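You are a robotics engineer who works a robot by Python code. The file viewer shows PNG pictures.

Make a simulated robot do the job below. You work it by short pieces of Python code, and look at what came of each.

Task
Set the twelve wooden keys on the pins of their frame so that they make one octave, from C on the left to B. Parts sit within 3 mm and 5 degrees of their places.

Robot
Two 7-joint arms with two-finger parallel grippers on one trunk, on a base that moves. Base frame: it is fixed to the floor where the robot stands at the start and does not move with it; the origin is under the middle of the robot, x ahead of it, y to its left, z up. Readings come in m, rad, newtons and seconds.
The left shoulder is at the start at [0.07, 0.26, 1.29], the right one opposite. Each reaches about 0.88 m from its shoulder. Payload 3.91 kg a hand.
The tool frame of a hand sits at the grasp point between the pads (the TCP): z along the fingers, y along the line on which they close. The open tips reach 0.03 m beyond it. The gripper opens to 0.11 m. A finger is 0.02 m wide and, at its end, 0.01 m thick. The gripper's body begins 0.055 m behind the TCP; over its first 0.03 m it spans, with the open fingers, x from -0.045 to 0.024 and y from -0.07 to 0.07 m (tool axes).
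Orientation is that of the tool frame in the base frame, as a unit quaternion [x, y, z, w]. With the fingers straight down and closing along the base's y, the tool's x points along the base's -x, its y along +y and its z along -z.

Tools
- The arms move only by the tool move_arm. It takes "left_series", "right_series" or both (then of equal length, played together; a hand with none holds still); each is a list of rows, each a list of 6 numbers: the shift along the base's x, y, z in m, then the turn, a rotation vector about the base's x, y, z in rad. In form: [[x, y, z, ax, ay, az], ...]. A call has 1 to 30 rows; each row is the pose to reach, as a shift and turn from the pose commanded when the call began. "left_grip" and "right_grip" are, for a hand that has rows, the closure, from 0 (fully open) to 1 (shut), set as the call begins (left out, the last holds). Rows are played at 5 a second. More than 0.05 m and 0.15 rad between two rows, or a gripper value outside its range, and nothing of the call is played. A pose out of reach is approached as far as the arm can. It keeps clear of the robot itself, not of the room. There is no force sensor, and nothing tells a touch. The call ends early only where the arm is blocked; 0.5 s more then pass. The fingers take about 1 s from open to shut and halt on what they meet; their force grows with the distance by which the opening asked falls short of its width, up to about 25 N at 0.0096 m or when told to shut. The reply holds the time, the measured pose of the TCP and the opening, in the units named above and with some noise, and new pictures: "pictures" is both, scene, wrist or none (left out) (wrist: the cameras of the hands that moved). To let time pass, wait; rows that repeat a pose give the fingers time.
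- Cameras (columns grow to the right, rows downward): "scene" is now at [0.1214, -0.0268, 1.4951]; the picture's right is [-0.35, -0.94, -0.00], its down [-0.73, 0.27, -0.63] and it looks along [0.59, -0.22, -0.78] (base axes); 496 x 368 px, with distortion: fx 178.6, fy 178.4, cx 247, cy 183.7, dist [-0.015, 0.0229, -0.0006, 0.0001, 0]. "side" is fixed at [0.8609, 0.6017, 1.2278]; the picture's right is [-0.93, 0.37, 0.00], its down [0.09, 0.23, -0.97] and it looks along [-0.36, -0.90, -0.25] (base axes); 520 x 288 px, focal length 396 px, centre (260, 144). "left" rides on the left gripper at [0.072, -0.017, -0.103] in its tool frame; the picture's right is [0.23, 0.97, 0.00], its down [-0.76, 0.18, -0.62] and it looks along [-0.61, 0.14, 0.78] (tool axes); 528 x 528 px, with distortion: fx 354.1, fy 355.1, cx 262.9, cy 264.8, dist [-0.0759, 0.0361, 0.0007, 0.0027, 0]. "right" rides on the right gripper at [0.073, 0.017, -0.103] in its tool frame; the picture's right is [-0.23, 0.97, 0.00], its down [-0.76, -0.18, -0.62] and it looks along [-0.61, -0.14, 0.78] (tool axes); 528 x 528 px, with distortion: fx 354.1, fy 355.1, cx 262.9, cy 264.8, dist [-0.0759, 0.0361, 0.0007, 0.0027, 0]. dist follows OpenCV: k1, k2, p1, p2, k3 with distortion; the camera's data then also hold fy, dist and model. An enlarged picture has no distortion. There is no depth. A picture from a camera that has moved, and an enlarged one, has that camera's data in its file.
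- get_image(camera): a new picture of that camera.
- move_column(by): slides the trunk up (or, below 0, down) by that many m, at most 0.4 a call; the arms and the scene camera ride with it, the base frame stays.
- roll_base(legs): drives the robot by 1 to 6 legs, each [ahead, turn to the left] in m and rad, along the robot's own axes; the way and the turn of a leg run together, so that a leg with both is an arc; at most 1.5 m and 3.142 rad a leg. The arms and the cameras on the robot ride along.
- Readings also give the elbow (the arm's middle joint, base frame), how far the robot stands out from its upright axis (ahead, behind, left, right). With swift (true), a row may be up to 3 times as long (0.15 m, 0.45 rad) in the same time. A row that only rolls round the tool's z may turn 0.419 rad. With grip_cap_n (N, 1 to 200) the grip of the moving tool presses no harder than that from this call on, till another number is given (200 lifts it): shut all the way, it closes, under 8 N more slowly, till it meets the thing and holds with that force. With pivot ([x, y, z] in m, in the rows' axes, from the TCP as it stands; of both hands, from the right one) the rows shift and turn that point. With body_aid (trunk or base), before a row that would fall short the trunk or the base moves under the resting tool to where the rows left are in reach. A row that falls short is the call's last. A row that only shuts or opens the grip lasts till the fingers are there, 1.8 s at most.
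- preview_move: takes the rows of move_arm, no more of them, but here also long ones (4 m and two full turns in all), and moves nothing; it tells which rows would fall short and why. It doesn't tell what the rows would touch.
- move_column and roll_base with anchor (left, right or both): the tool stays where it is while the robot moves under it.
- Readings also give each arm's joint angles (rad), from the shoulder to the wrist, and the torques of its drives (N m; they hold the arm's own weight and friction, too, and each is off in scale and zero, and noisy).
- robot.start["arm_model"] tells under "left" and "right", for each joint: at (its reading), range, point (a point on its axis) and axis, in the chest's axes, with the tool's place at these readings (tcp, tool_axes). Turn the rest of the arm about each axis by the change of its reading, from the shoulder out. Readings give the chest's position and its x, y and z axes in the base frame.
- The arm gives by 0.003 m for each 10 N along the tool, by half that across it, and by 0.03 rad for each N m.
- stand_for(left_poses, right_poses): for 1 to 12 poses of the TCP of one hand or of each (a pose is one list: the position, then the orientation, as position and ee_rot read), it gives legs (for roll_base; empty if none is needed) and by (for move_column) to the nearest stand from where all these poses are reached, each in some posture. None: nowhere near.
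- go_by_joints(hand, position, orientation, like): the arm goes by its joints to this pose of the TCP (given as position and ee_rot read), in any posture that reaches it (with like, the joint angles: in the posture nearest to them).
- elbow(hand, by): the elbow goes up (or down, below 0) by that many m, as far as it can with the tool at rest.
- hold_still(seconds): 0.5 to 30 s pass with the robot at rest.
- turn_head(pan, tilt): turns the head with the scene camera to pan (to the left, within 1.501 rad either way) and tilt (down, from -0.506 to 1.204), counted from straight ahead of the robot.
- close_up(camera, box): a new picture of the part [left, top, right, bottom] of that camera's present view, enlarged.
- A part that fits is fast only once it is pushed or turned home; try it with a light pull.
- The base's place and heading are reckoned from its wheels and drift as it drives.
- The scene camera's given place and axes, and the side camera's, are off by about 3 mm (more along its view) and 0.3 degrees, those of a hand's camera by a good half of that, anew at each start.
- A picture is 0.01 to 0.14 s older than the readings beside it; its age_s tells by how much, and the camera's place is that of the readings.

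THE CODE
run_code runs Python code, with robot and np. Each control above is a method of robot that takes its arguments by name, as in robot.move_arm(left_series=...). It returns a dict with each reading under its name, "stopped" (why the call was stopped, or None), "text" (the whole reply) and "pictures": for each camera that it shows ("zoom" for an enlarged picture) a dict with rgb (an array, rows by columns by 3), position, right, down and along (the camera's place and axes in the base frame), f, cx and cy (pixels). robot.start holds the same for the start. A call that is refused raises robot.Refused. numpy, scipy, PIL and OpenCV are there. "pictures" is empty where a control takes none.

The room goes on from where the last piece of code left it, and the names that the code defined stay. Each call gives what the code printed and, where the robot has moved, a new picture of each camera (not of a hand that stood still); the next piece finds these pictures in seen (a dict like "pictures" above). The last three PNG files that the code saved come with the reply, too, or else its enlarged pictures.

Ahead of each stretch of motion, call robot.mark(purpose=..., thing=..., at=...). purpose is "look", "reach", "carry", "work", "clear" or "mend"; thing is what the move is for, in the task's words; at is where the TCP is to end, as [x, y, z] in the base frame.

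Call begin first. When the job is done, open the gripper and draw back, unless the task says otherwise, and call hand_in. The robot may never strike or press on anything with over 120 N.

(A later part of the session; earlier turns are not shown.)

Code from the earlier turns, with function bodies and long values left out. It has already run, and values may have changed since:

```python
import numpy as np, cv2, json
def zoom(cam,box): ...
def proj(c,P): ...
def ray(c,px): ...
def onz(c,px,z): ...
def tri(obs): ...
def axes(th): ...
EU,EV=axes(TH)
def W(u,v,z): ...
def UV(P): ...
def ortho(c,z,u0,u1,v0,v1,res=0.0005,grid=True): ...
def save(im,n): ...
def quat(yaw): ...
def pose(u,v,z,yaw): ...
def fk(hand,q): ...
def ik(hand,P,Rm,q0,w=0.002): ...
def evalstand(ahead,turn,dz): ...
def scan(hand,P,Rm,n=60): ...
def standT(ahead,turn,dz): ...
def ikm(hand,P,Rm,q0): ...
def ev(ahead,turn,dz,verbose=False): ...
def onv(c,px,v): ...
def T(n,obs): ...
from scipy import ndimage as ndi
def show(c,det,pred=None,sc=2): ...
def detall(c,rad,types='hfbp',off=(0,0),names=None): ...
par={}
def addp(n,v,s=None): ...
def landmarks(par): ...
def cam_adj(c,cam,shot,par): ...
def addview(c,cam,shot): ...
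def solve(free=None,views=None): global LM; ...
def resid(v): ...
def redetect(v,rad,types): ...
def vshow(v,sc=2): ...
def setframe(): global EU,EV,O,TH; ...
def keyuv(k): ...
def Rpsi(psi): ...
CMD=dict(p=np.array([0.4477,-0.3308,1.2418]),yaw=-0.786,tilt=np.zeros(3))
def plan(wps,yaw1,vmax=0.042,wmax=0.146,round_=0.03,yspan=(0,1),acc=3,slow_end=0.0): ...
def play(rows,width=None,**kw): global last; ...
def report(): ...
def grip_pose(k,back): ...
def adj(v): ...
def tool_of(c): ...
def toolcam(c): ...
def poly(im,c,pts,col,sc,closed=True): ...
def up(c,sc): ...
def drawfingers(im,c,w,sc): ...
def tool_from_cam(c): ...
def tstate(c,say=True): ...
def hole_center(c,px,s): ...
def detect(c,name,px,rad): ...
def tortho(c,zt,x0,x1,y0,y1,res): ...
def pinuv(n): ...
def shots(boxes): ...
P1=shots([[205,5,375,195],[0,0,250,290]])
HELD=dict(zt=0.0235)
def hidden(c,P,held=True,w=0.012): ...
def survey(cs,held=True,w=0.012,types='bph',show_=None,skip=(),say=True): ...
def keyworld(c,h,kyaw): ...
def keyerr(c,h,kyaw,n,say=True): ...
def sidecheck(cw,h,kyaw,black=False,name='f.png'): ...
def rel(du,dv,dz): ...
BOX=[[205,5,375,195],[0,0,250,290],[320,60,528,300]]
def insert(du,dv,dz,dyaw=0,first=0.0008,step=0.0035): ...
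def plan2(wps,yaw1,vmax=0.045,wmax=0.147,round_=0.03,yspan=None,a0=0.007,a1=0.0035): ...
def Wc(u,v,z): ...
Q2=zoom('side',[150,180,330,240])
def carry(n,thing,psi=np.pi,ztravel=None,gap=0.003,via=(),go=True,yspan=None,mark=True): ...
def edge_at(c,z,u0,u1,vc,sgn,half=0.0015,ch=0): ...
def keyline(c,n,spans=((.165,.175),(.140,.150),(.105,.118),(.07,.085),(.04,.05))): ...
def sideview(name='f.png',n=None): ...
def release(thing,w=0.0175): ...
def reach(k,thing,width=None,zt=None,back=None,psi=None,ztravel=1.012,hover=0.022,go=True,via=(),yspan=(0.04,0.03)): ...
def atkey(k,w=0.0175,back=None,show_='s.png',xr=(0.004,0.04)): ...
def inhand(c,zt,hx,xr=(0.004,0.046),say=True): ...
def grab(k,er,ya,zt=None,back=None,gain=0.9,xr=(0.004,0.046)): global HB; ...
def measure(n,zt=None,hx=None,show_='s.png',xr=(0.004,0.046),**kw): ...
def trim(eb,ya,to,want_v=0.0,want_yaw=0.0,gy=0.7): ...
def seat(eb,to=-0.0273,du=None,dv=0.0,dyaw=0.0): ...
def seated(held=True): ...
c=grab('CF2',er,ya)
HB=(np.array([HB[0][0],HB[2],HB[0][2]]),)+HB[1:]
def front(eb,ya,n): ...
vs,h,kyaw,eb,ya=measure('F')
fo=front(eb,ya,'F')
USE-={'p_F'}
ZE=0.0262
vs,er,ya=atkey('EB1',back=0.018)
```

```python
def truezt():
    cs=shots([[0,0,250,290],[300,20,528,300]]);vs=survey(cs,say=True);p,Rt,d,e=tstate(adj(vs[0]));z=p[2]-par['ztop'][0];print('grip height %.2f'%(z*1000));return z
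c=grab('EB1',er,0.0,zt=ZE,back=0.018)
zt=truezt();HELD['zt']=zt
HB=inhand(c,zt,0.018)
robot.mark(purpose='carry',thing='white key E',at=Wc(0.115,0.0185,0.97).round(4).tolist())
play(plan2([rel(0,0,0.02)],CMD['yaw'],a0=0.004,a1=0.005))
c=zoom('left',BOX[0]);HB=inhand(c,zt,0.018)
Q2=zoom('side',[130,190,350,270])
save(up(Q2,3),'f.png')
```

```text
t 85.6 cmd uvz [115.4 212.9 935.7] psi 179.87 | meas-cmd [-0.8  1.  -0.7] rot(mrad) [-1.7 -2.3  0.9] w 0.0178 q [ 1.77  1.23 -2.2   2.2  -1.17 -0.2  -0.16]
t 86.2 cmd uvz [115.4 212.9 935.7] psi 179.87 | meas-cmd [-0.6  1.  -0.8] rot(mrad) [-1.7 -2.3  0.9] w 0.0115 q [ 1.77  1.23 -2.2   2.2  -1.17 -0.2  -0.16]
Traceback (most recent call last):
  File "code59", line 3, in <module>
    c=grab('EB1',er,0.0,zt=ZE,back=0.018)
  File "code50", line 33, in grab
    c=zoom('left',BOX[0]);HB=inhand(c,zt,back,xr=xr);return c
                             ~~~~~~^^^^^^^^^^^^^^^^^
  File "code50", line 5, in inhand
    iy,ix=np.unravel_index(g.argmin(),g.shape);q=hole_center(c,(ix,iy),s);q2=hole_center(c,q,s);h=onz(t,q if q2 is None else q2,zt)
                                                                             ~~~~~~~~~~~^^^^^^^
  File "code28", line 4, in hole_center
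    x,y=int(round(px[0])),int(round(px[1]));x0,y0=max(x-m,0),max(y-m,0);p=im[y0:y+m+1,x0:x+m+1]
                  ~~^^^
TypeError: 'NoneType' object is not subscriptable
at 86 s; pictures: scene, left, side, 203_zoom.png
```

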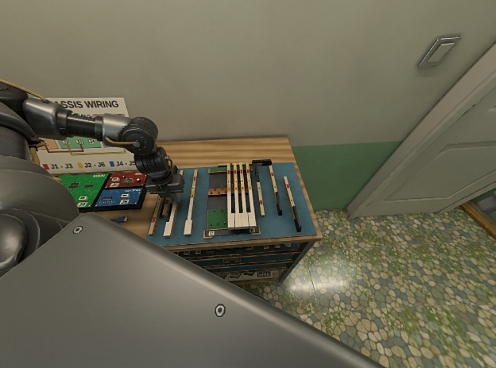

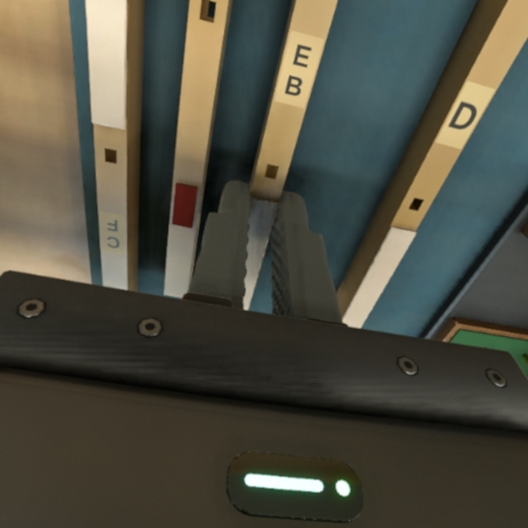

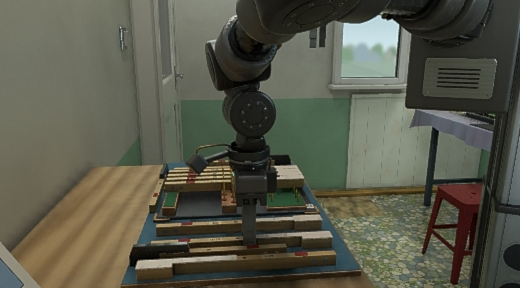

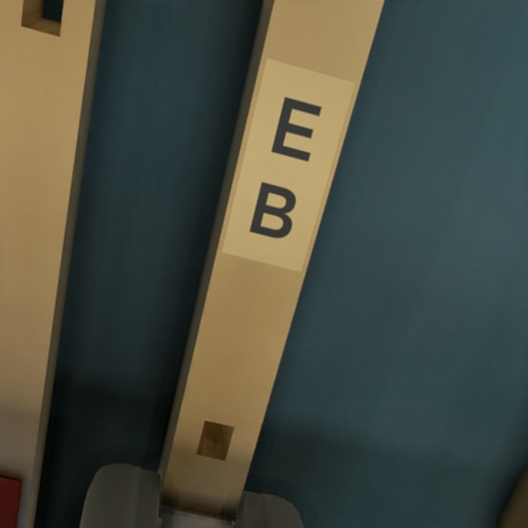

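```python
def find_hole(c,zt,hx,hy=0.0,R=0.003):
    res=0.00005;im,xs,ys=tortho(c,zt,hx-R-.004,hx+R+.004,hy-R-.003,hy+R+.003,res)
    g=ndi.gaussian_filter(np.log(im[...,0].astype(float)+im[...,2]+10),2);gx=np.gradient(g,axis=0);gy=np.gradient(g,axis=1)
    a,b=int(round(.00275/res)),int(round(.00225/res))
    gx=ndi.uniform_filter1d(gx,2*b-10,axis=1);gy=ndi.uniform_filter1d(gy,2*a-10,axis=0)
    gx=ndi.gaussian_filter1d(gx,1.5,axis=0);gy=ndi.gaussian_filter1d(gy,1.5,axis=1)
    T4=[np.roll(gx,-a,0),-np.roll(gx,a,0),np.roll(gy,-b,1),-np.roll(gy,b,1)]
    sc=sum(np.sqrt(np.clip(t,0,None)) for t in T4)
    X,Y=np.meshgrid(xs,ys,indexing='ij');sc[(np.abs(X-hx)>R)|(np.abs(Y-hy)>R)]=-1
    i,j=np.unravel_index(sc.argmax(),sc.shape);w=8
    i1=i+a-w+gx[i+a-w:i+a+w+1,j].argmax();i0=i-a-w+gx[i-a-w:i-a+w+1,j].argmin()
    j1=j+b-w+gy[i,j+b-w:j+b+w+1].argmax();j0=j-b-w+gy[i,j-b-w:j-b+w+1].argmin()
    return np.array([(xs[i0]+xs[i1])/2,(ys[j0]+ys[j1])/2,zt]),((i1-i0)*res*1000,(j1-j0)*res*1000)
def inhand(c,zt,hx,xr=(0.004,0.046),say=True):
    h,size=find_hole(c,zt,hx)
    im,xs,ys=tortho(c,zt,h[0]+xr[0],h[0]+xr[1],-.012,.012,0.0001)
    g=ndi.gaussian_filter(im[...,0].astype(float),(8,1.5));gd=np.gradient(g,axis=1);E=[]
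    for sgn in (-1,1):
        pts=[]
        for r in range(5,len(xs)-5,5):
            if sgn<0: yc,hw=h[1]+.0062,.0012
            else: yc,hw=np.polyval(E[0][0],xs[r]-h[0])-.0124,.0005
            idx=np.where(np.abs(ys-yc)<hw)[0]
            if len(idx)==0 or im[r,idx].max()==0: continue
            w=sgn*gd[r,idx];j=w.argmax()
            if 0<j<len(idx)-1 and w[j]>0.7: pts.append((xs[r]-h[0],ys[idx[j]]+0.0001*0.5*(w[j-1]-w[j+1])/(w[j-1]-2*w[j]+w[j+1])))
        if len(pts)<12: E.append((np.array([np.nan,np.nan]),np.nan,0));continue
        pts=np.array(pts);k=np.ones(len(pts),bool)
        for it in range(4):
            pf=np.polyfit(pts[k,0],pts[k,1],1);rs=pts[:,1]-np.polyval(pf,pts[:,0]);k=np.abs(rs)<max(2.0*rs[k].std(),3e-5)
        E.append((pf,rs[k].std(),k.sum()))
    good=abs(E[0][0][0]-E[1][0][0])<0.002
    yaw=(E[0][0][0]+E[1][0][0])/2 if good else E[0][0][0]+0.0002
    yc=(E[0][0][1]+E[1][0][1])/2 if good else E[0][0][1]-.0062
    if say: print('hole',np.round(h*1000,2),np.round(size,2),'centre y %.2f width %.2f slopes(mrad) R %.1f L %.1f'%(yc*1000,(E[0][0][1]-E[1][0][1])*1000,E[0][0][0]*1000,E[1][0][0]*1000),'rms',np.round([E[0][1]*1000,E[1][1]*1000],2),E[0][2],E[1][2])
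    return h,yaw,yc,E[0][0][1]-E[1][0][1]
inhand(P1[0],0.0238,0.0245)
c=zoom('left',BOX[0])
zt=truezt();HELD['zt']=zt
HB=inhand(c,zt,0.018)
robot.mark(purpose='carry',thing='white key E',at=Wc(0.115,0.0185,0.97).round(4).tolist())
play(plan2([rel(0,0,0.02)],CMD['yaw'],a0=0.004,a1=0.005))
c=zoom('left',BOX[0]);HB=inhand(c,zt,0.018)
Q2=zoom('side',[130,190,350,270])
save(up(Q2,3),'f.png')
```

```text
hole [24.27  0.2  23.8 ] [5.45 4.4 ] centre y 0.18 width 12.40 slopes(mrad) R 4.3 L 4.4 rms [0.01 0.  ] 82 82
n 3 res mm h_CF1:0.62 h_K1:0.12 h_D:0.01
tool uvz [115.32 214.52 936.12] seen-cmd [-0.12  1.63  0.38] rot(mrad) [ 0.4 -2.4  3.4]
grip height 27.88
hole [17.65  0.15 27.88] [5.5 4.5] centre y 0.16 width 12.46 slopes(mrad) R -0.7 L -0.3 rms [0. 0.] 82 82
t 87.8 cmd uvz [115.4 212.9 955.7] psi 179.87 | meas-cmd [-1.4  0.1  0.3] rot(mrad) [-1.7 -2.3  0.9] w 0.0115 q [ 1.83  1.25 -2.18  2.24 -1.23 -0.16 -0.14]
hole [17.65  0.12 27.88] [5.5  4.45] centre y 0.15 width 12.44 slopes(mrad) R -0.8 L -0.4 rms [0. 0.] 82 82
at 88 s; pictures: scene, left, side, f.png
```

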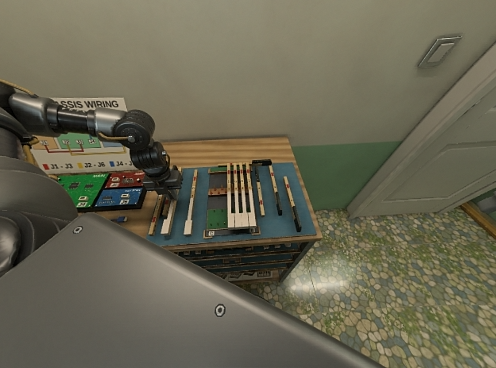

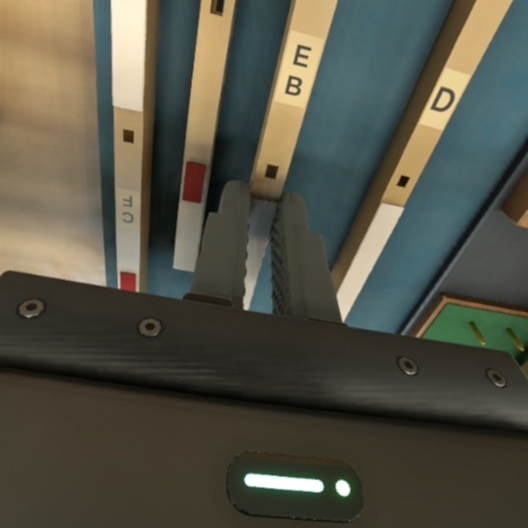

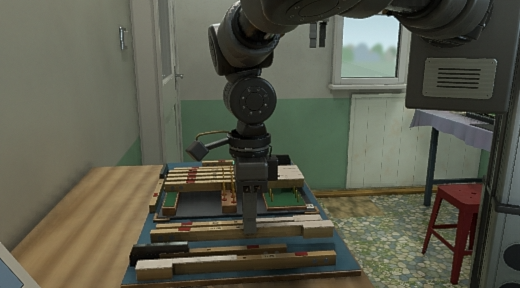

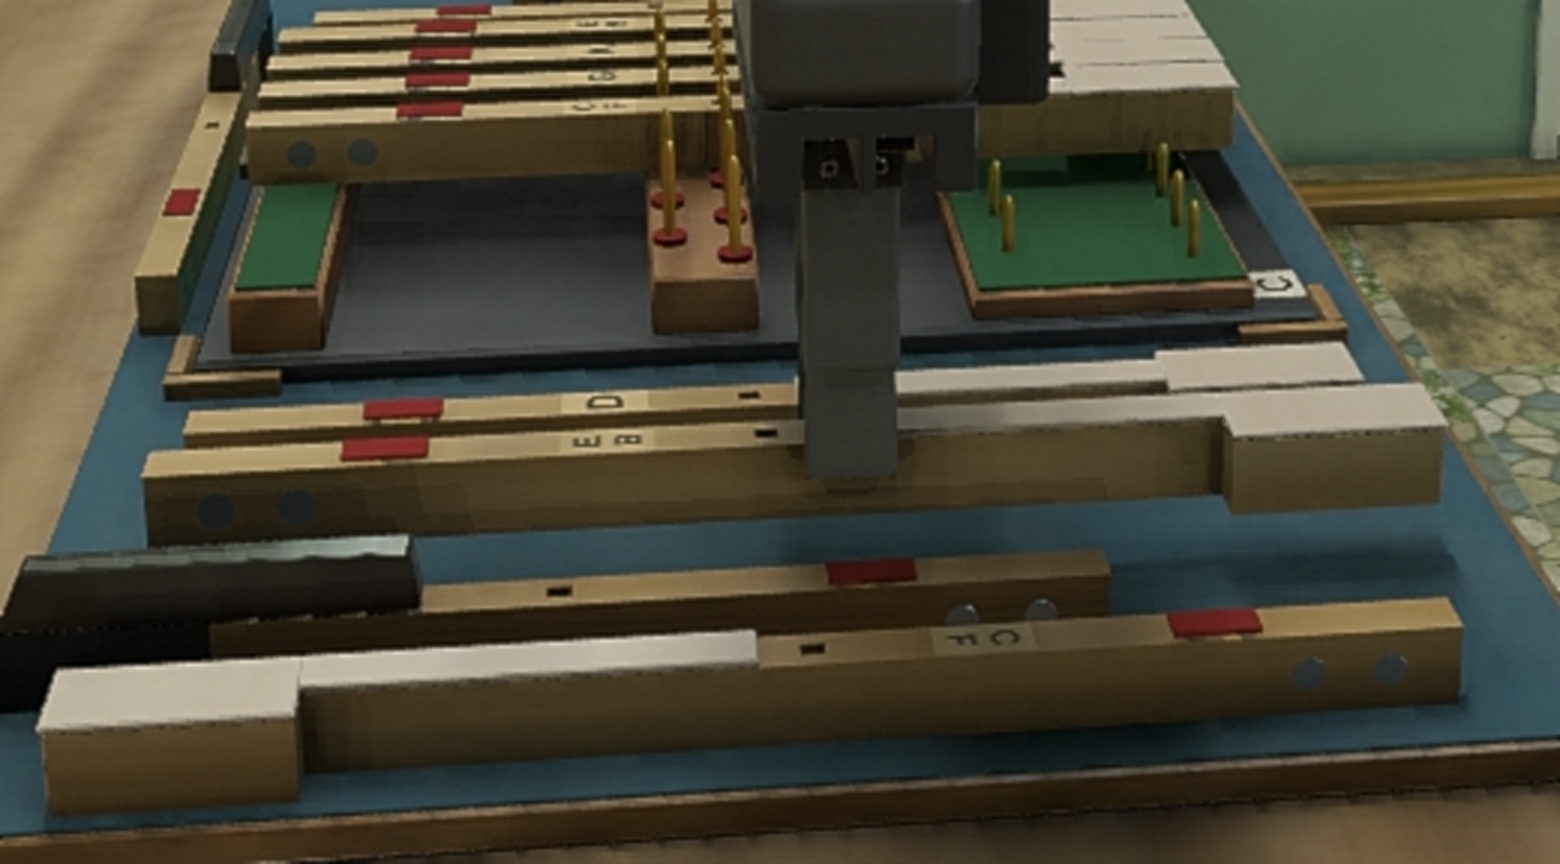

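```python
HELD['zt']=0.0273
HB=inhand(c,0.0273,0.018)
OFF=np.array([-0.0003,0.0010,-0.0004])
carry('E','white key E',psi=np.pi+HB[1]-0.001,mark=False)
vs,h,kyaw,eb,ya=measure('E')
keyline(adj(vs[2]),'F')
sidecheck(adj(vs[0]),h,kyaw)
```

```text
hole [17.87  0.07 27.3 ] [5.45 4.45] centre y 0.08 width 12.39 slopes(mrad) R -0.8 L -0.4 rms [0. 0.] 82 82
t 91.3 cmd uvz [115.5  17.6 994.6] psi 179.91 | meas-cmd [-1.3  0.3 -0.3] rot(mrad) [-1.7 -2.3  0.1] w 0.0115 q [ 1.79  0.68 -2.02  2.12 -1.22 -0.01  0.33]
n 17 res mm b_D:0.05 b_D#:0.02 b_F:0.04 b_F#:0.02 b_G:0.04 b_C:0.08 b_C#:0.03 p_C#:0.08 b_D:0.04 b_D#:0.03 h_D:0.09 b_F:0.02 b_F#:0.03 b_G:0.10 b_G#:0.01 b_A#:0.05 h_K2:0.04
tool uvz [115.02  19.37 994.68] seen-cmd [-0.47  1.72  0.13] rot(mrad) [ 0.9 -2.2  1.8]
hole [17.9   0.07 27.3 ] [5.45 4.45] centre y 0.08 width 12.36 slopes(mrad) R -1.1 L -0.4 rms [0.01 0.  ] 66 82
hole bottom - pin tip (u,v,z mm) [-0.05  0.76  4.16] key yaw 1.0 mrad, front off 0.63 mm, pitch(tail up) 2.2 roll 0.9
F u=170 left +nan (0.0) right +nan (0.0)
F u=145 left +nan (0.0) right -0.30 (8.8)
F u=111 left +nan (0.0) right +nan (0.0)
F u=78 left +nan (0.0) right +nan (0.0)
F u=45 left +nan (0.0) right +nan (0.0)
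at 91 s; pictures: scene, left, side, s.png, f.png
```

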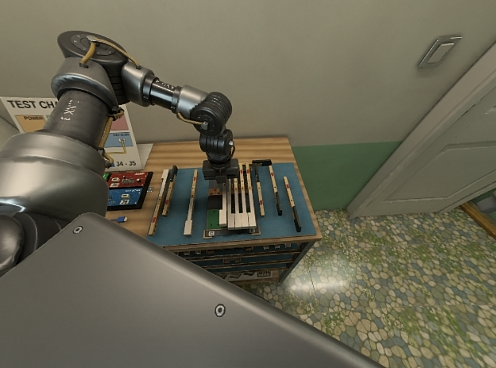

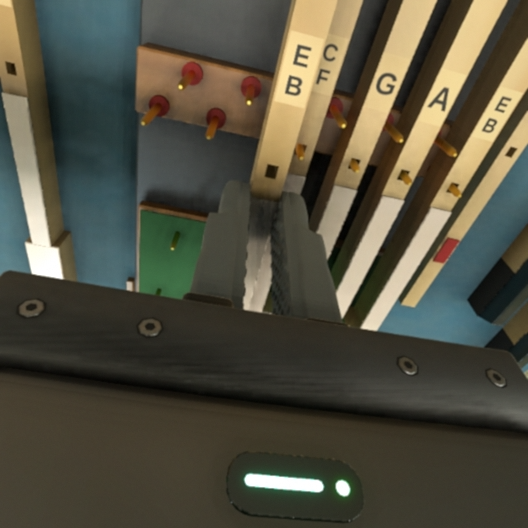

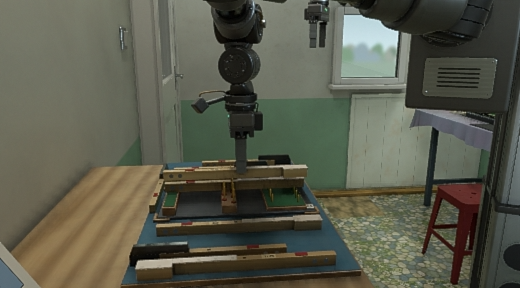

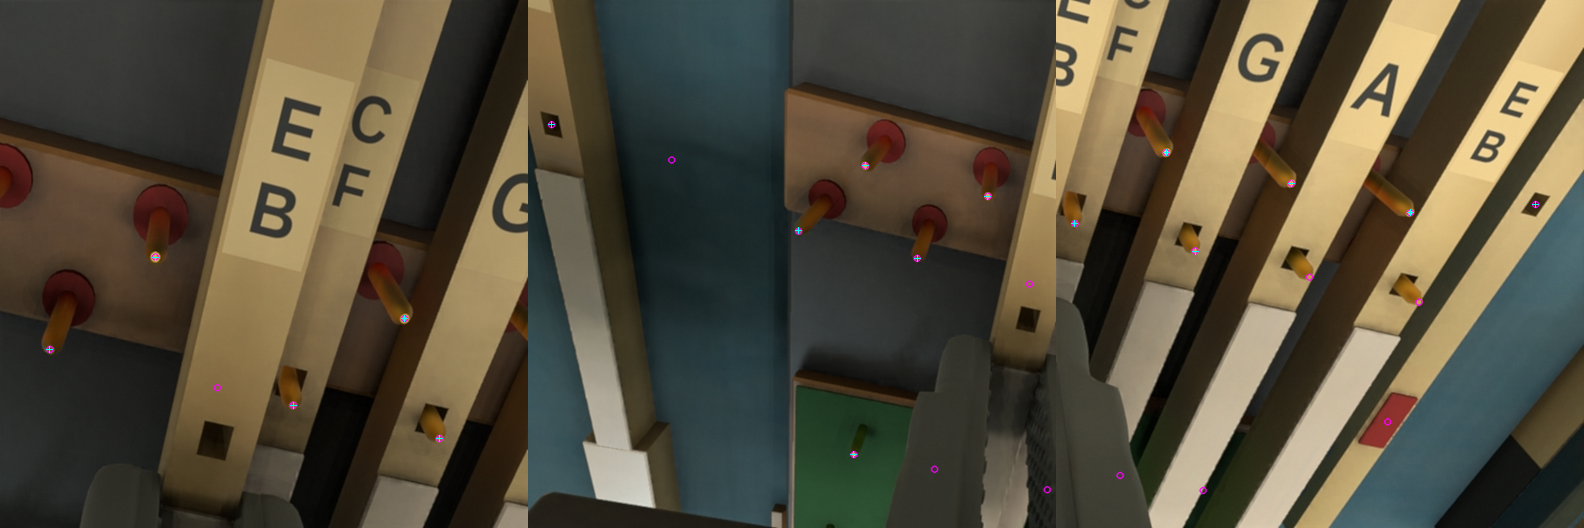

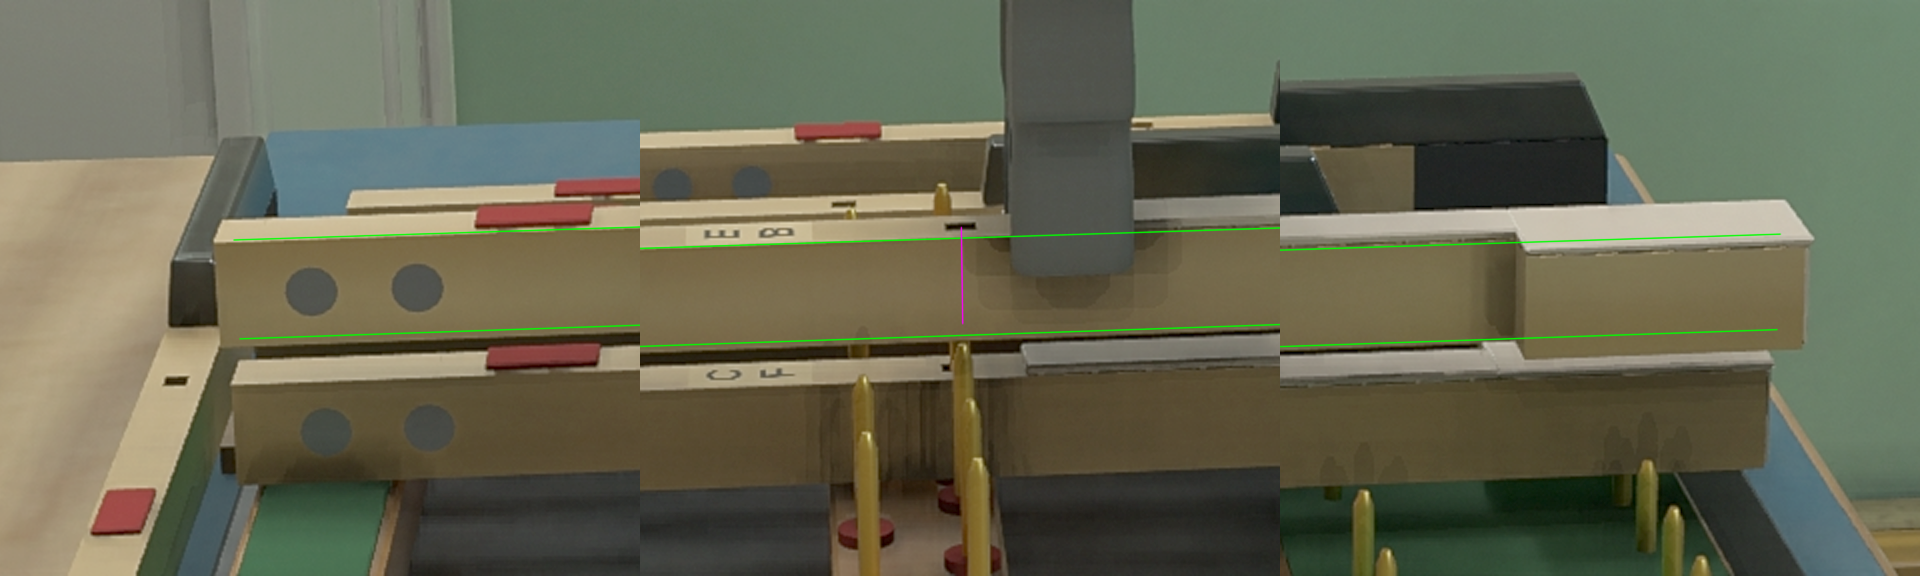

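```python
play(insert(-eb[0],-eb[1]*0.75+0.0001,eb[2]+0.0055,0.0,first=0.0018))
vs,h,kyaw,eb,ya=measure('E')
keyline(adj(vs[0]),'F',spans=((.165,.175),(.140,.150)))
```

```text
t 93.1 cmd uvz [115.5  17.2 984.9] psi 179.91 | meas-cmd [-0.4 -0.1  0.2] rot(mrad) [-1.7 -2.3  0.1] w 0.0115 q [ 1.77  0.68 -2.02  2.11 -1.21 -0.03  0.32]
n 16 res mm b_D:0.04 b_D#:0.03 b_F:0.06 b_F#:0.02 b_G:0.09 b_C:0.07 b_C#:0.01 p_C#:0.05 b_D:0.04 b_D#:0.05 b_F:0.14 b_F#:0.01 b_G:0.15 b_G#:0.03 b_A#:0.04 h_K2:0.02
tool uvz [115.08  18.08 984.37] seen-cmd [-0.46  0.9  -0.52] rot(mrad) [-0.1 -1.8  1.9]
hole [17.9   0.07 27.3 ] [5.45 4.45] centre y 0.08 width 12.37 slopes(mrad) R -0.9 L -0.3 rms [0.01 0.  ] 69 82
hole bottom - pin tip (u,v,z mm) [-0.01 -0.57 -6.15] key yaw 0.9 mrad, front off -0.69 mm, pitch(tail up) 1.8 roll -0.1
F u=170 left +1.25 (1.9) right -0.35 (14.0)
F u=145 left -1.15 (0.1) right -0.30 (8.2)
at 93 s; pictures: scene, left, side, s.png
```

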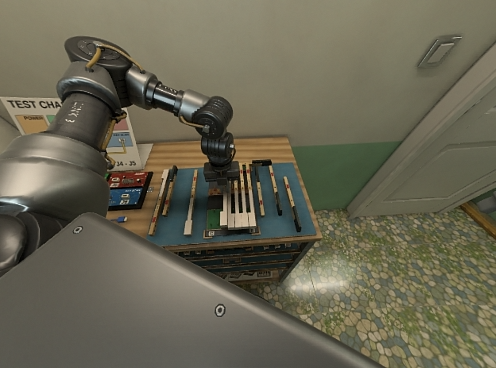

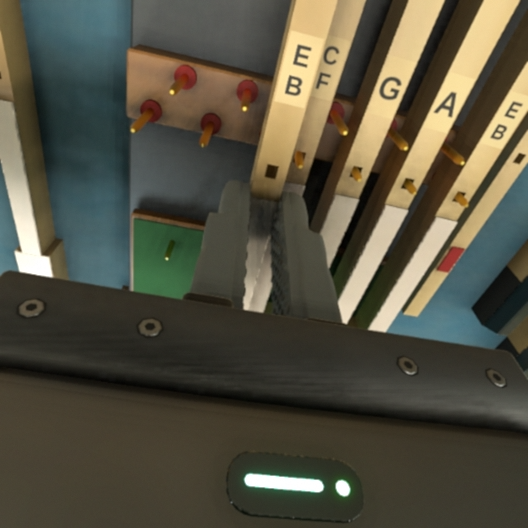

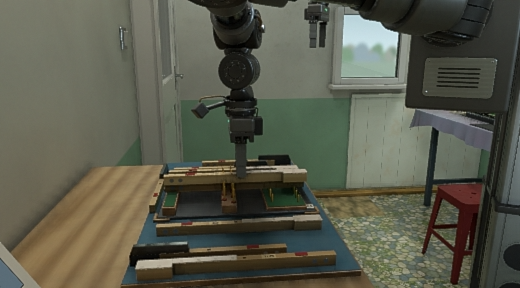

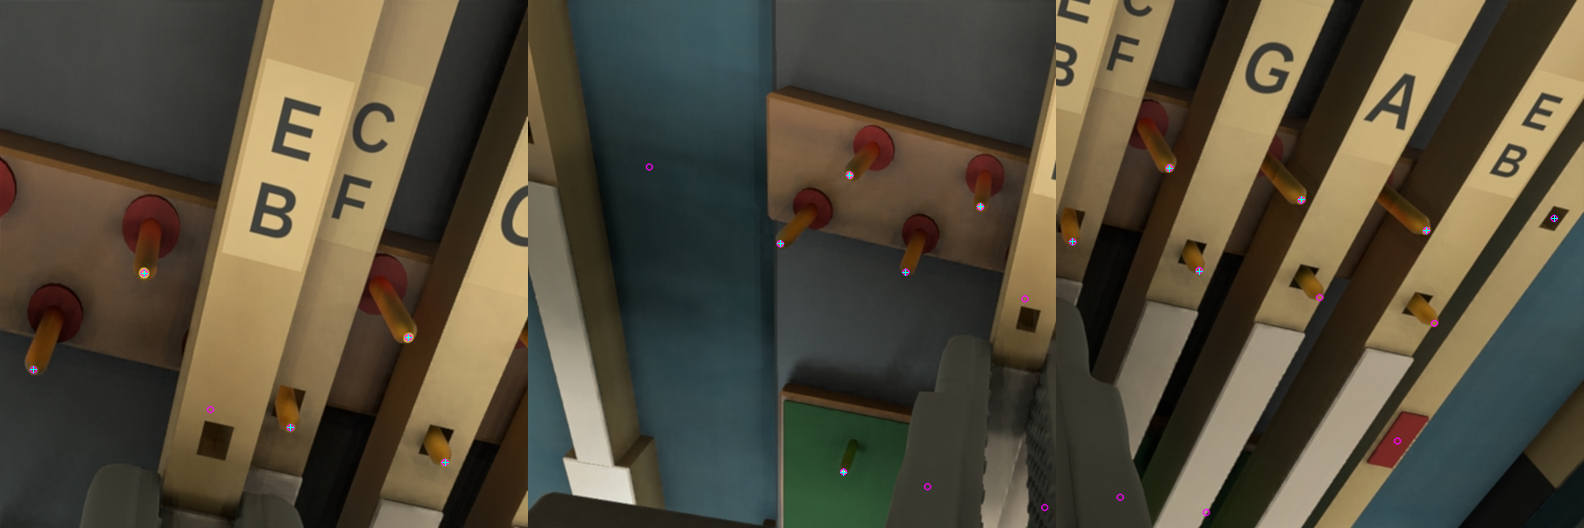

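```python
d=0.00055*EV;dz=-0.0206-eb[2];n=6;vel=np.minimum(np.minimum(np.arange(1,n+1),np.arange(n,0,-1)),2.5)
rows=[np.r_[d*.7,0,0,0],np.r_[d+[0,0,-.0002],0,0,0]]+[np.r_[d+[0,0,z],0,0,0] for z in -.0002+(dz+.0002)*np.cumsum(vel)/vel.sum()]
play(rows)
vs,h,kyaw,eb,ya=measure('E',show_=None)
vs=seated()
```

```text
t 95.0 cmd uvz [115.5  17.7 970.4] psi 179.91 | meas-cmd [-0.7  1.1 -0.3] rot(mrad) [-2.  -0.3  0.1] w 0.0115 q [ 1.76  0.67 -2.05  2.1  -1.18 -0.06  0.31]
n 16 res mm b_D:0.02 b_D#:0.05 b_E:0.32 b_F#:0.03 b_G:0.05 b_C:0.04 b_C#:0.05 p_C#:0.07 b_D:0.11 b_D#:0.05 b_E:0.23 b_F#:0.01 b_G:0.06 b_G#:0.00 b_A#:0.01 b_B:0.07
tool uvz [114.35  19.14 970.22] seen-cmd [-1.18  1.42 -0.21] rot(mrad) [-0.7 -1.   1.7]
hole [17.92  0.1  27.3 ] [5.4 4.4] centre y 0.07 width 12.37 slopes(mrad) R 0.1 L -0.4 rms [0. 0.] 82 82
hole bottom - pin tip (u,v,z mm) [ -0.74   0.47 -20.31] key yaw 0.2 mrad, front off 0.44 mm, pitch(tail up) 1.0 roll -0.7
tool uvz [114.35  19.14 970.23] seen-cmd [-1.18  1.42 -0.21] rot(mrad) [-0.7 -1.   1.7]
wood top at 942.9
at 95 s; pictures: scene, left, side, g.png, f.png
```

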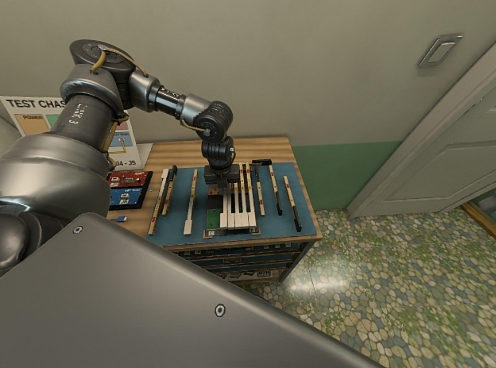

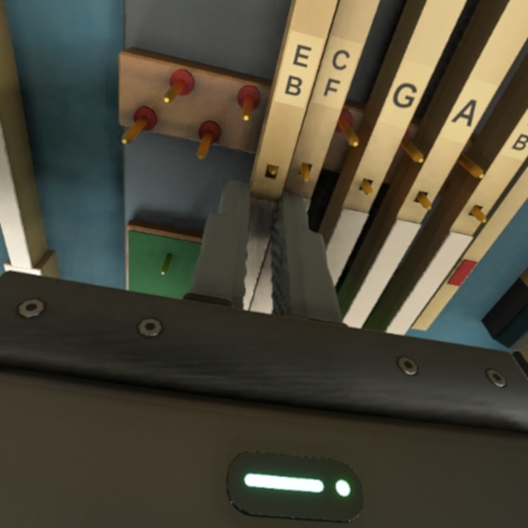

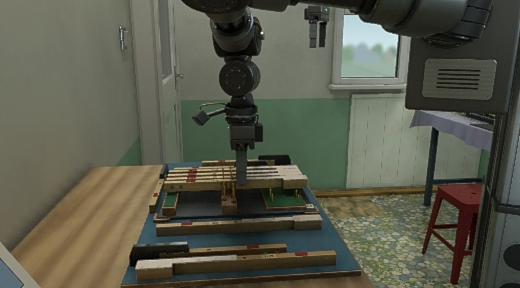

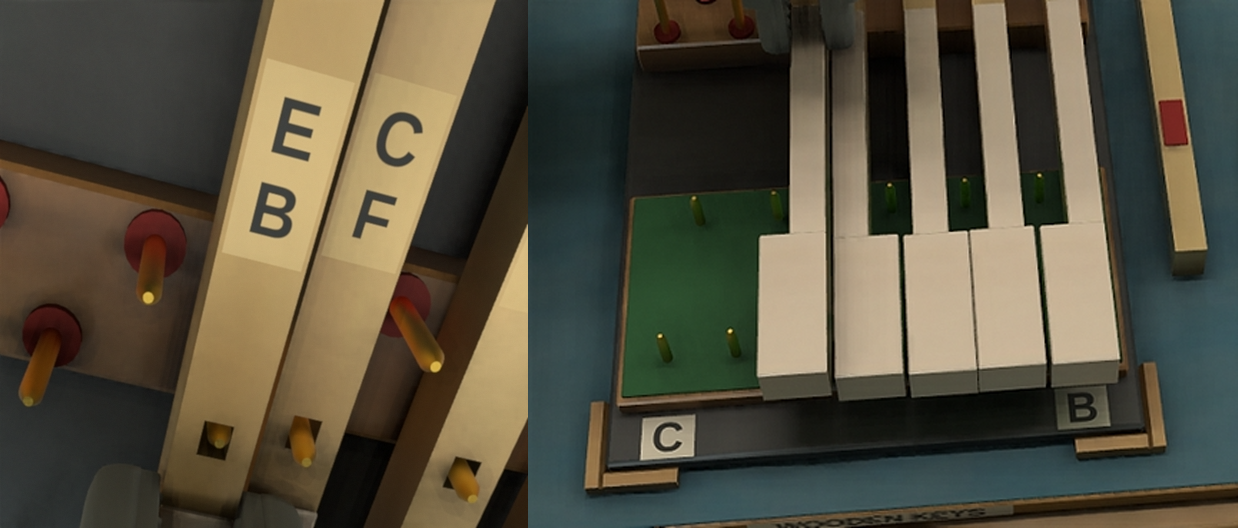

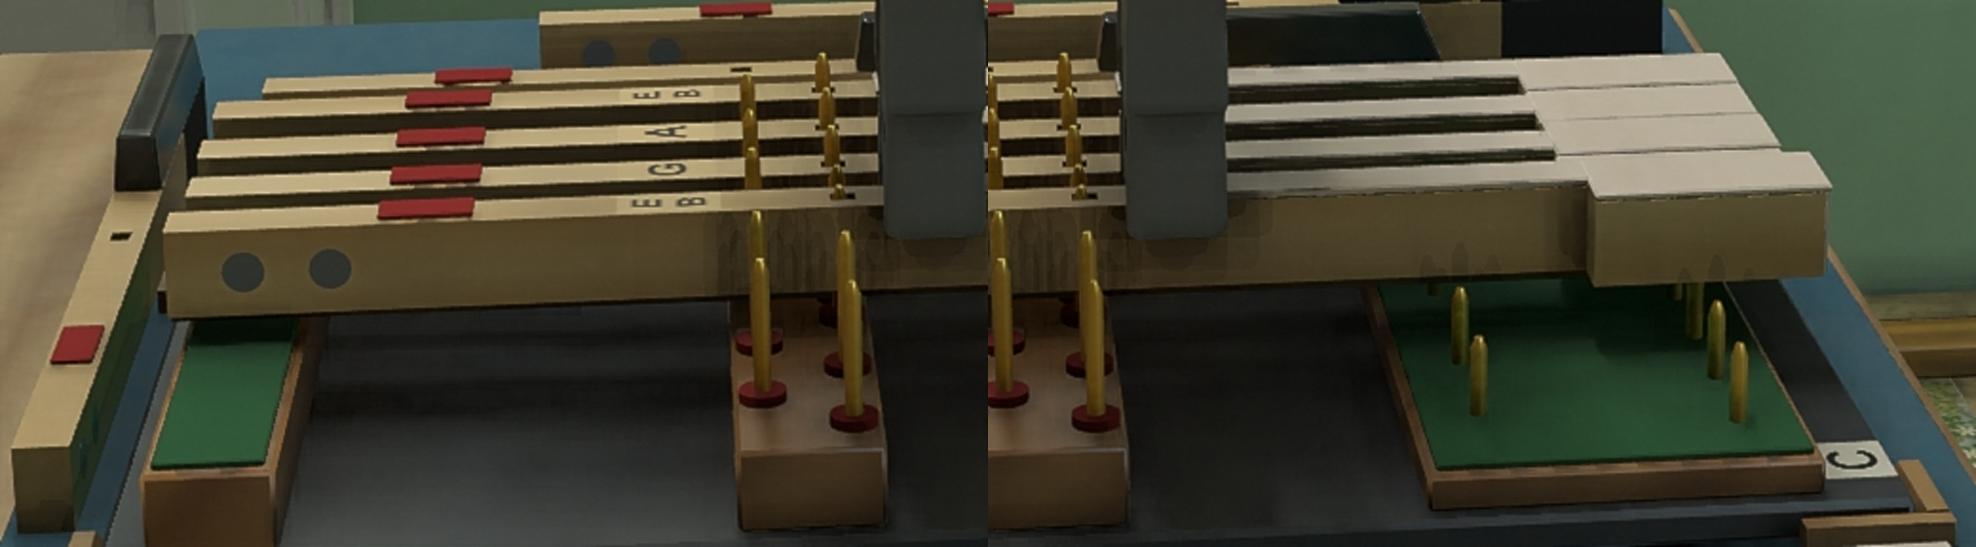

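```python
release('white key E');USE-={'p_E'}
vs=seated()
```

```text
t 95.7 cmd uvz [115.5  17.7 970.4] psi 179.91 | meas-cmd [-0.5  1.  -0.2] rot(mrad) [-1.7 -2.3  0.1] w 0.0176 q [ 1.76  0.67 -2.05  2.1  -1.18 -0.06  0.31]
tool uvz [114.46  19.03 970.26] seen-cmd [-1.07  1.3  -0.18] rot(mrad) [-1.  -1.6  2.1]
wood top at 943.0
at 96 s; pictures: scene, left, side, g.png, f.png
```

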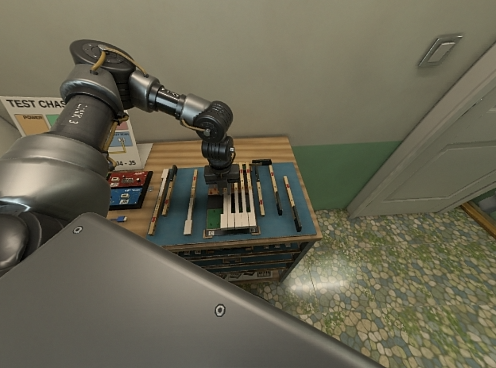

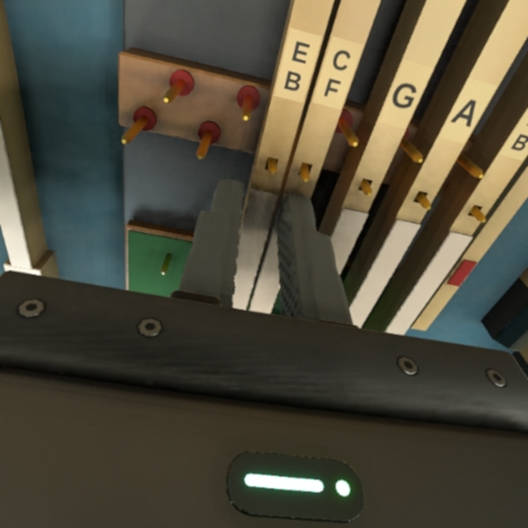

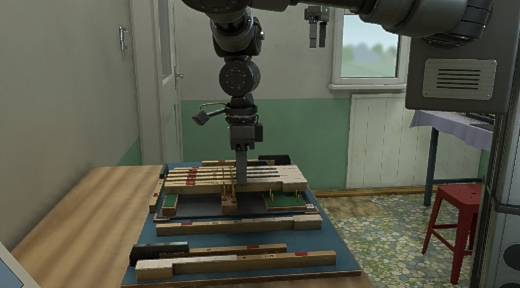

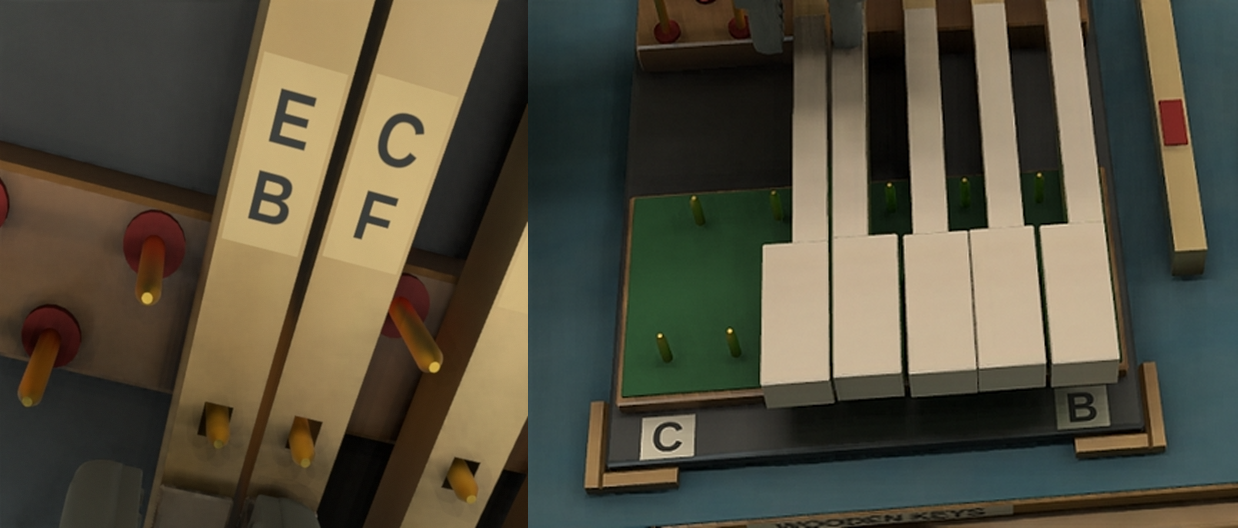

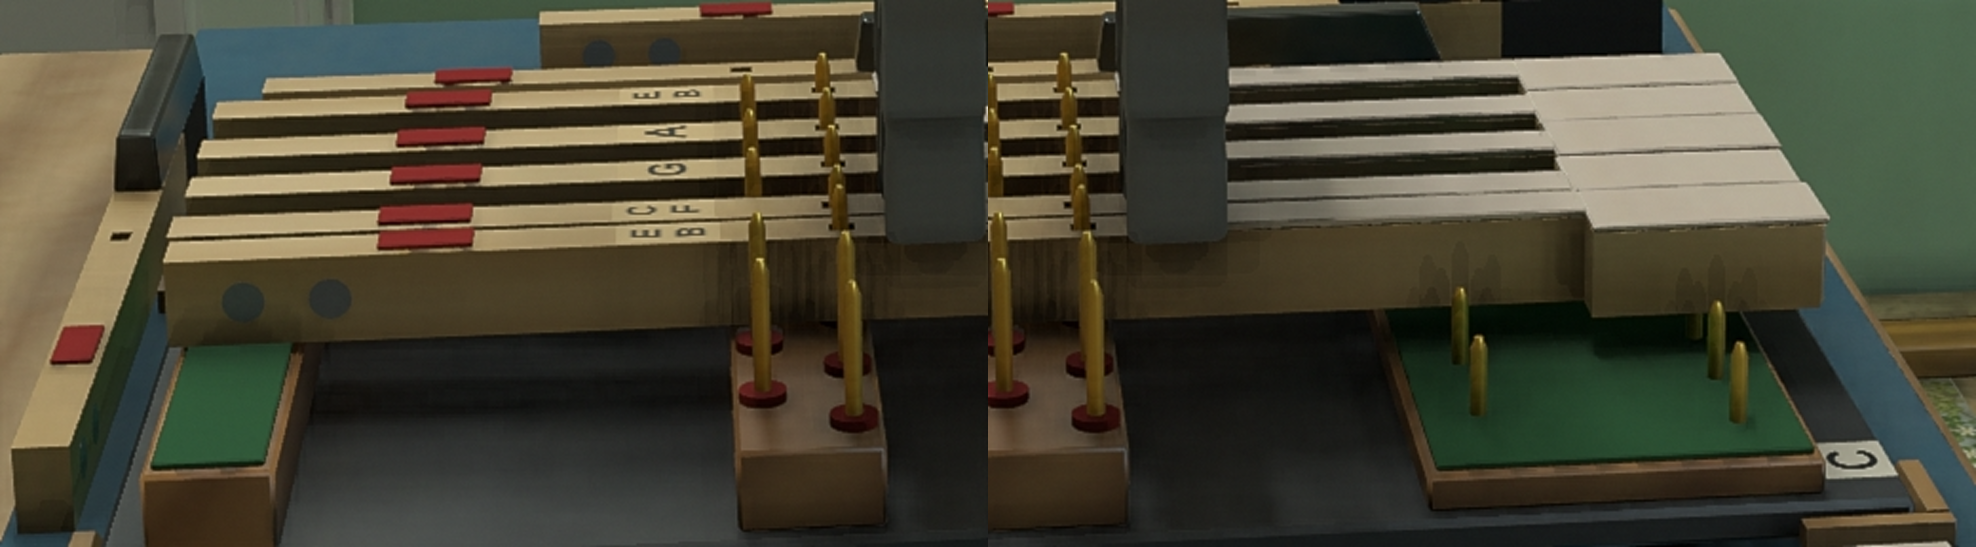

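```python
def fetch(k,thing,**kw):
    global vs,er,ya,HB
    vs,er,ya=atkey(k,show_=None)
    assert np.hypot(er[0],er[1])<0.004 and abs(ya)<0.012
    c=grab(k,er,ya if abs(ya)>0.004 else 0.0)
    assert 0.0108<last['left_grip_width']<0.013 and abs(HB[1])<0.012
reach('D','white key D',ztravel=1.005)
fetch('D','white key D')
carry('D','white key D',psi=np.pi+HB[1]-0.002)
vs,h,kyaw,eb,ya=measure('D')
keyline(adj(vs[2]),'E')
```

```text
t 99.0 cmd uvz [113.5 150.1 950.1] psi 180.01 | meas-cmd [-1.7 -0.1 -0. ] rot(mrad) [-1.7 -2.3 -1.6] w 0.0176 q [ 1.74  1.04 -2.14  2.22 -1.18 -0.18  0.04]
n 1 res mm b_C:0.01
tool uvz [112.58 151.67 950.42] seen-cmd [-0.88  1.59  0.28] rot(mrad) [ 2.  -2.4  0.4]
hole [20.35  0.25 42.23] [5.35 4.4 ] centre y 0.27 width 12.46 slopes(mrad) R -0.2 L -0.0 rms [0. 0.] 70 70
expected hole [20.47  0.69 42.23]
to go (u,v) mm 0.45 -0.06 tool above key top 42.18 yaw to go 1.1
t 100.4 cmd uvz [113.9 150.  927.5] psi 180.01 | meas-cmd [ 0.4 -0.2  1.5] rot(mrad) [-1.7 -2.3 -1.6] w 0.0176 q [ 1.68  1.03 -2.15  2.18 -1.14 -0.22  0.01]
t 101.0 cmd uvz [113.9 150.  927.5] psi 180.01 | meas-cmd [ 0.6 -0.4  1.2] rot(mrad) [-1.7 -2.3 -1.6] w 0.0116 q [ 1.68  1.03 -2.14  2.18 -1.14 -0.22  0.01]
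hole [19.27  0.07 19.5 ] [5.45 4.45] centre y 0.10 width 12.41 slopes(mrad) R 0.2 L 0.5 rms [0. 0.] 82 82
t 104.3 cmd uvz [114.1  46.3 986.8] psi 179.90 | meas-cmd [-1.1  0.7  0.6] rot(mrad) [-2.  -0.3  0.2] w 0.0116 q [ 1.81  0.75 -2.06  2.17 -1.21 -0.04  0.3 ]
n 15 res mm b_C:0.65 b_C#:0.06 b_D#:0.04 b_E:0.02 b_F:0.07 b_C:0.11 b_C#:0.03 b_D#:0.03 b_E:0.03 b_F:0.06 b_F#:0.04 b_G:0.55 p_G#:1.00 b_A:0.10 b_A#:0.04
tool uvz [113.52  47.56 985.95] seen-cmd [-0.57  1.27 -0.8 ] rot(mrad) [-0.2 -0.1  2.2]
hole [19.27  0.1  19.5 ] [5.4 4.4] centre y 0.10 width 12.39 slopes(mrad) R 0.2 L 0.3 rms [0.01 0.  ] 83 83
hole bottom - pin tip (u,v,z mm) [-0.26  0.25  3.2 ] key yaw 0.3 mrad, front off 0.21 mm, pitch(tail up) 0.1 roll -0.2
E u=170 left +nan (0.0) right +0.25 (14.0)
E u=145 left +0.30 (8.3) right +0.20 (10.8)
E u=111 left -0.30 (2.4) right +0.35 (8.7)
E u=78 left +nan (0.0) right -1.20 (0.0)
E u=45 left +nan (0.0) right +nan (0.0)
at 104 s; pictures: scene, left, side, s.png
```

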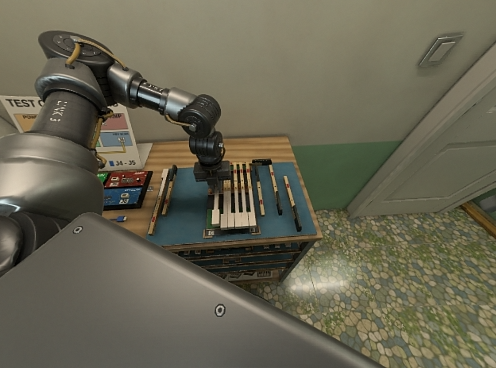

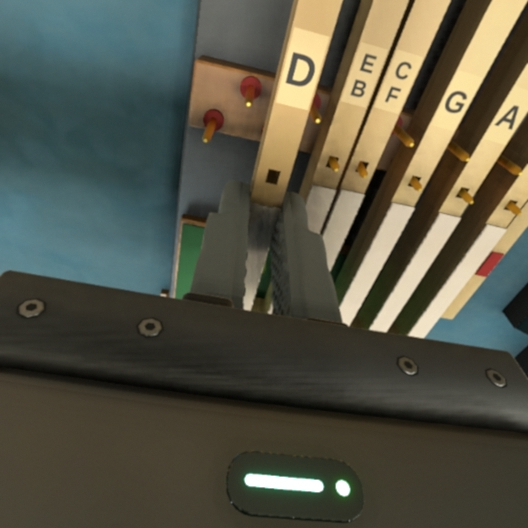

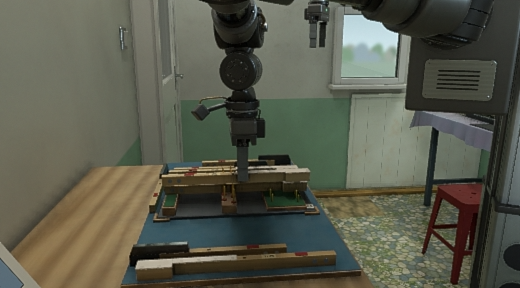

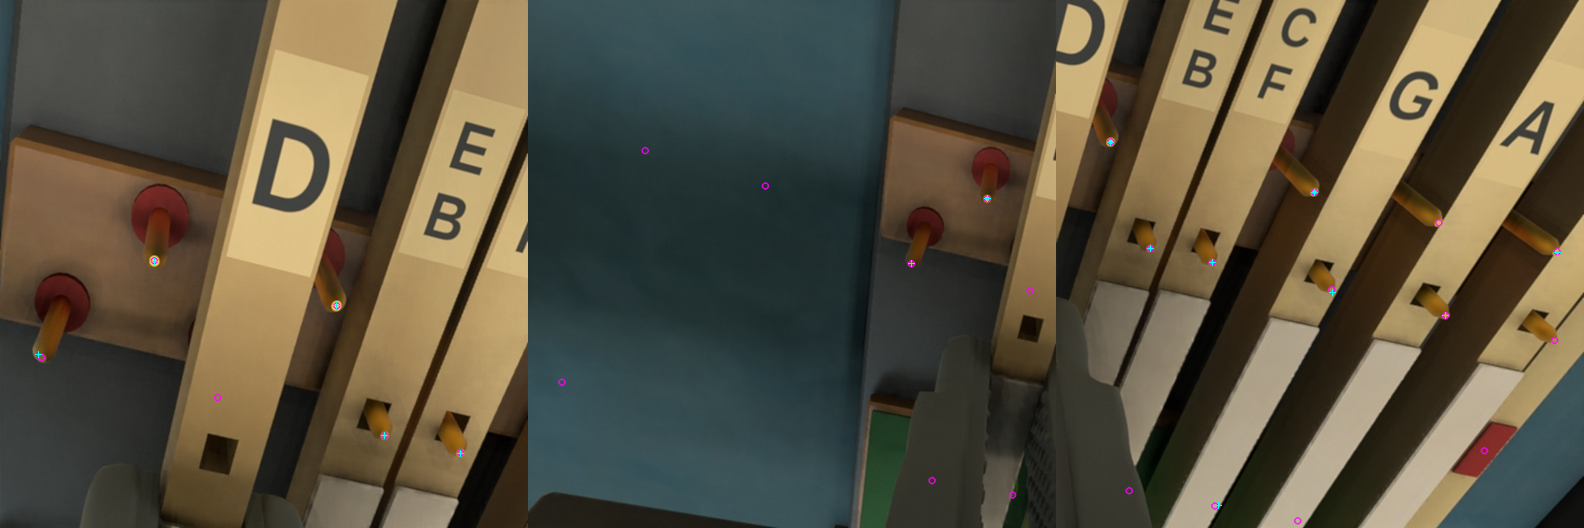

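```python
USE={k for k in USE if k[0]=='b'}|{'p_C#'}
play(insert(-eb[0],0.0001,eb[2]+0.0052,0.0,first=0.0008))
vs,h,kyaw,eb,ya=measure('D')
fo=front(eb,ya,'D')
if -0.0002<fo<0.0009 and abs(eb[1])<0.0006:
    seat(eb,dv=(0.00025-(eb[1]+fo)/2)*0.7);vs=seated()
```

```text
t 106.3 cmd uvz [114.3  46.4 978.3] psi 179.90 | meas-cmd [-0.8  0.3  1.2] rot(mrad) [-2.  -0.3  0.2] w 0.0116 q [ 1.79  0.75 -2.06  2.16 -1.2  -0.05  0.29]
n 13 res mm b_C:0.61 b_C#:0.08 b_D#:0.04 b_E:0.04 b_F:0.06 b_C:0.09 b_C#:0.05 b_D#:0.05 b_E:0.03 b_F:0.11 b_F#:0.06 b_G#:0.16 b_A:0.11
tool uvz [113.91  47.75 978.26] seen-cmd [-0.44  1.37 -0.09] rot(mrad) [-0.4 -0.5  2.4]
hole [19.3   0.07 19.5 ] [5.45 4.45] centre y 0.10 width 12.39 slopes(mrad) R 0.3 L 0.2 rms [0.01 0.  ] 82 82
hole bottom - pin tip (u,v,z mm) [ 0.17  0.44 -4.49] key yaw 0.4 mrad, front off 0.39 mm, pitch(tail up) 0.5 roll -0.4
t 108.1 cmd uvz [114.2  46.3 955.5] psi 179.90 | meas-cmd [-0.2 -1.4  1.2] rot(mrad) [-2.  -0.3  0.2] w 0.0116 q [ 1.73  0.74 -2.07  2.13 -1.18 -0.1   0.27]
tool uvz [113.66  47.11 955.99] seen-cmd [-0.58  0.84  0.46] rot(mrad) [0.  0.9 1.9]
wood top at 936.5
at 108 s; pictures: scene, left, side, s.png, g.png, f.png
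```

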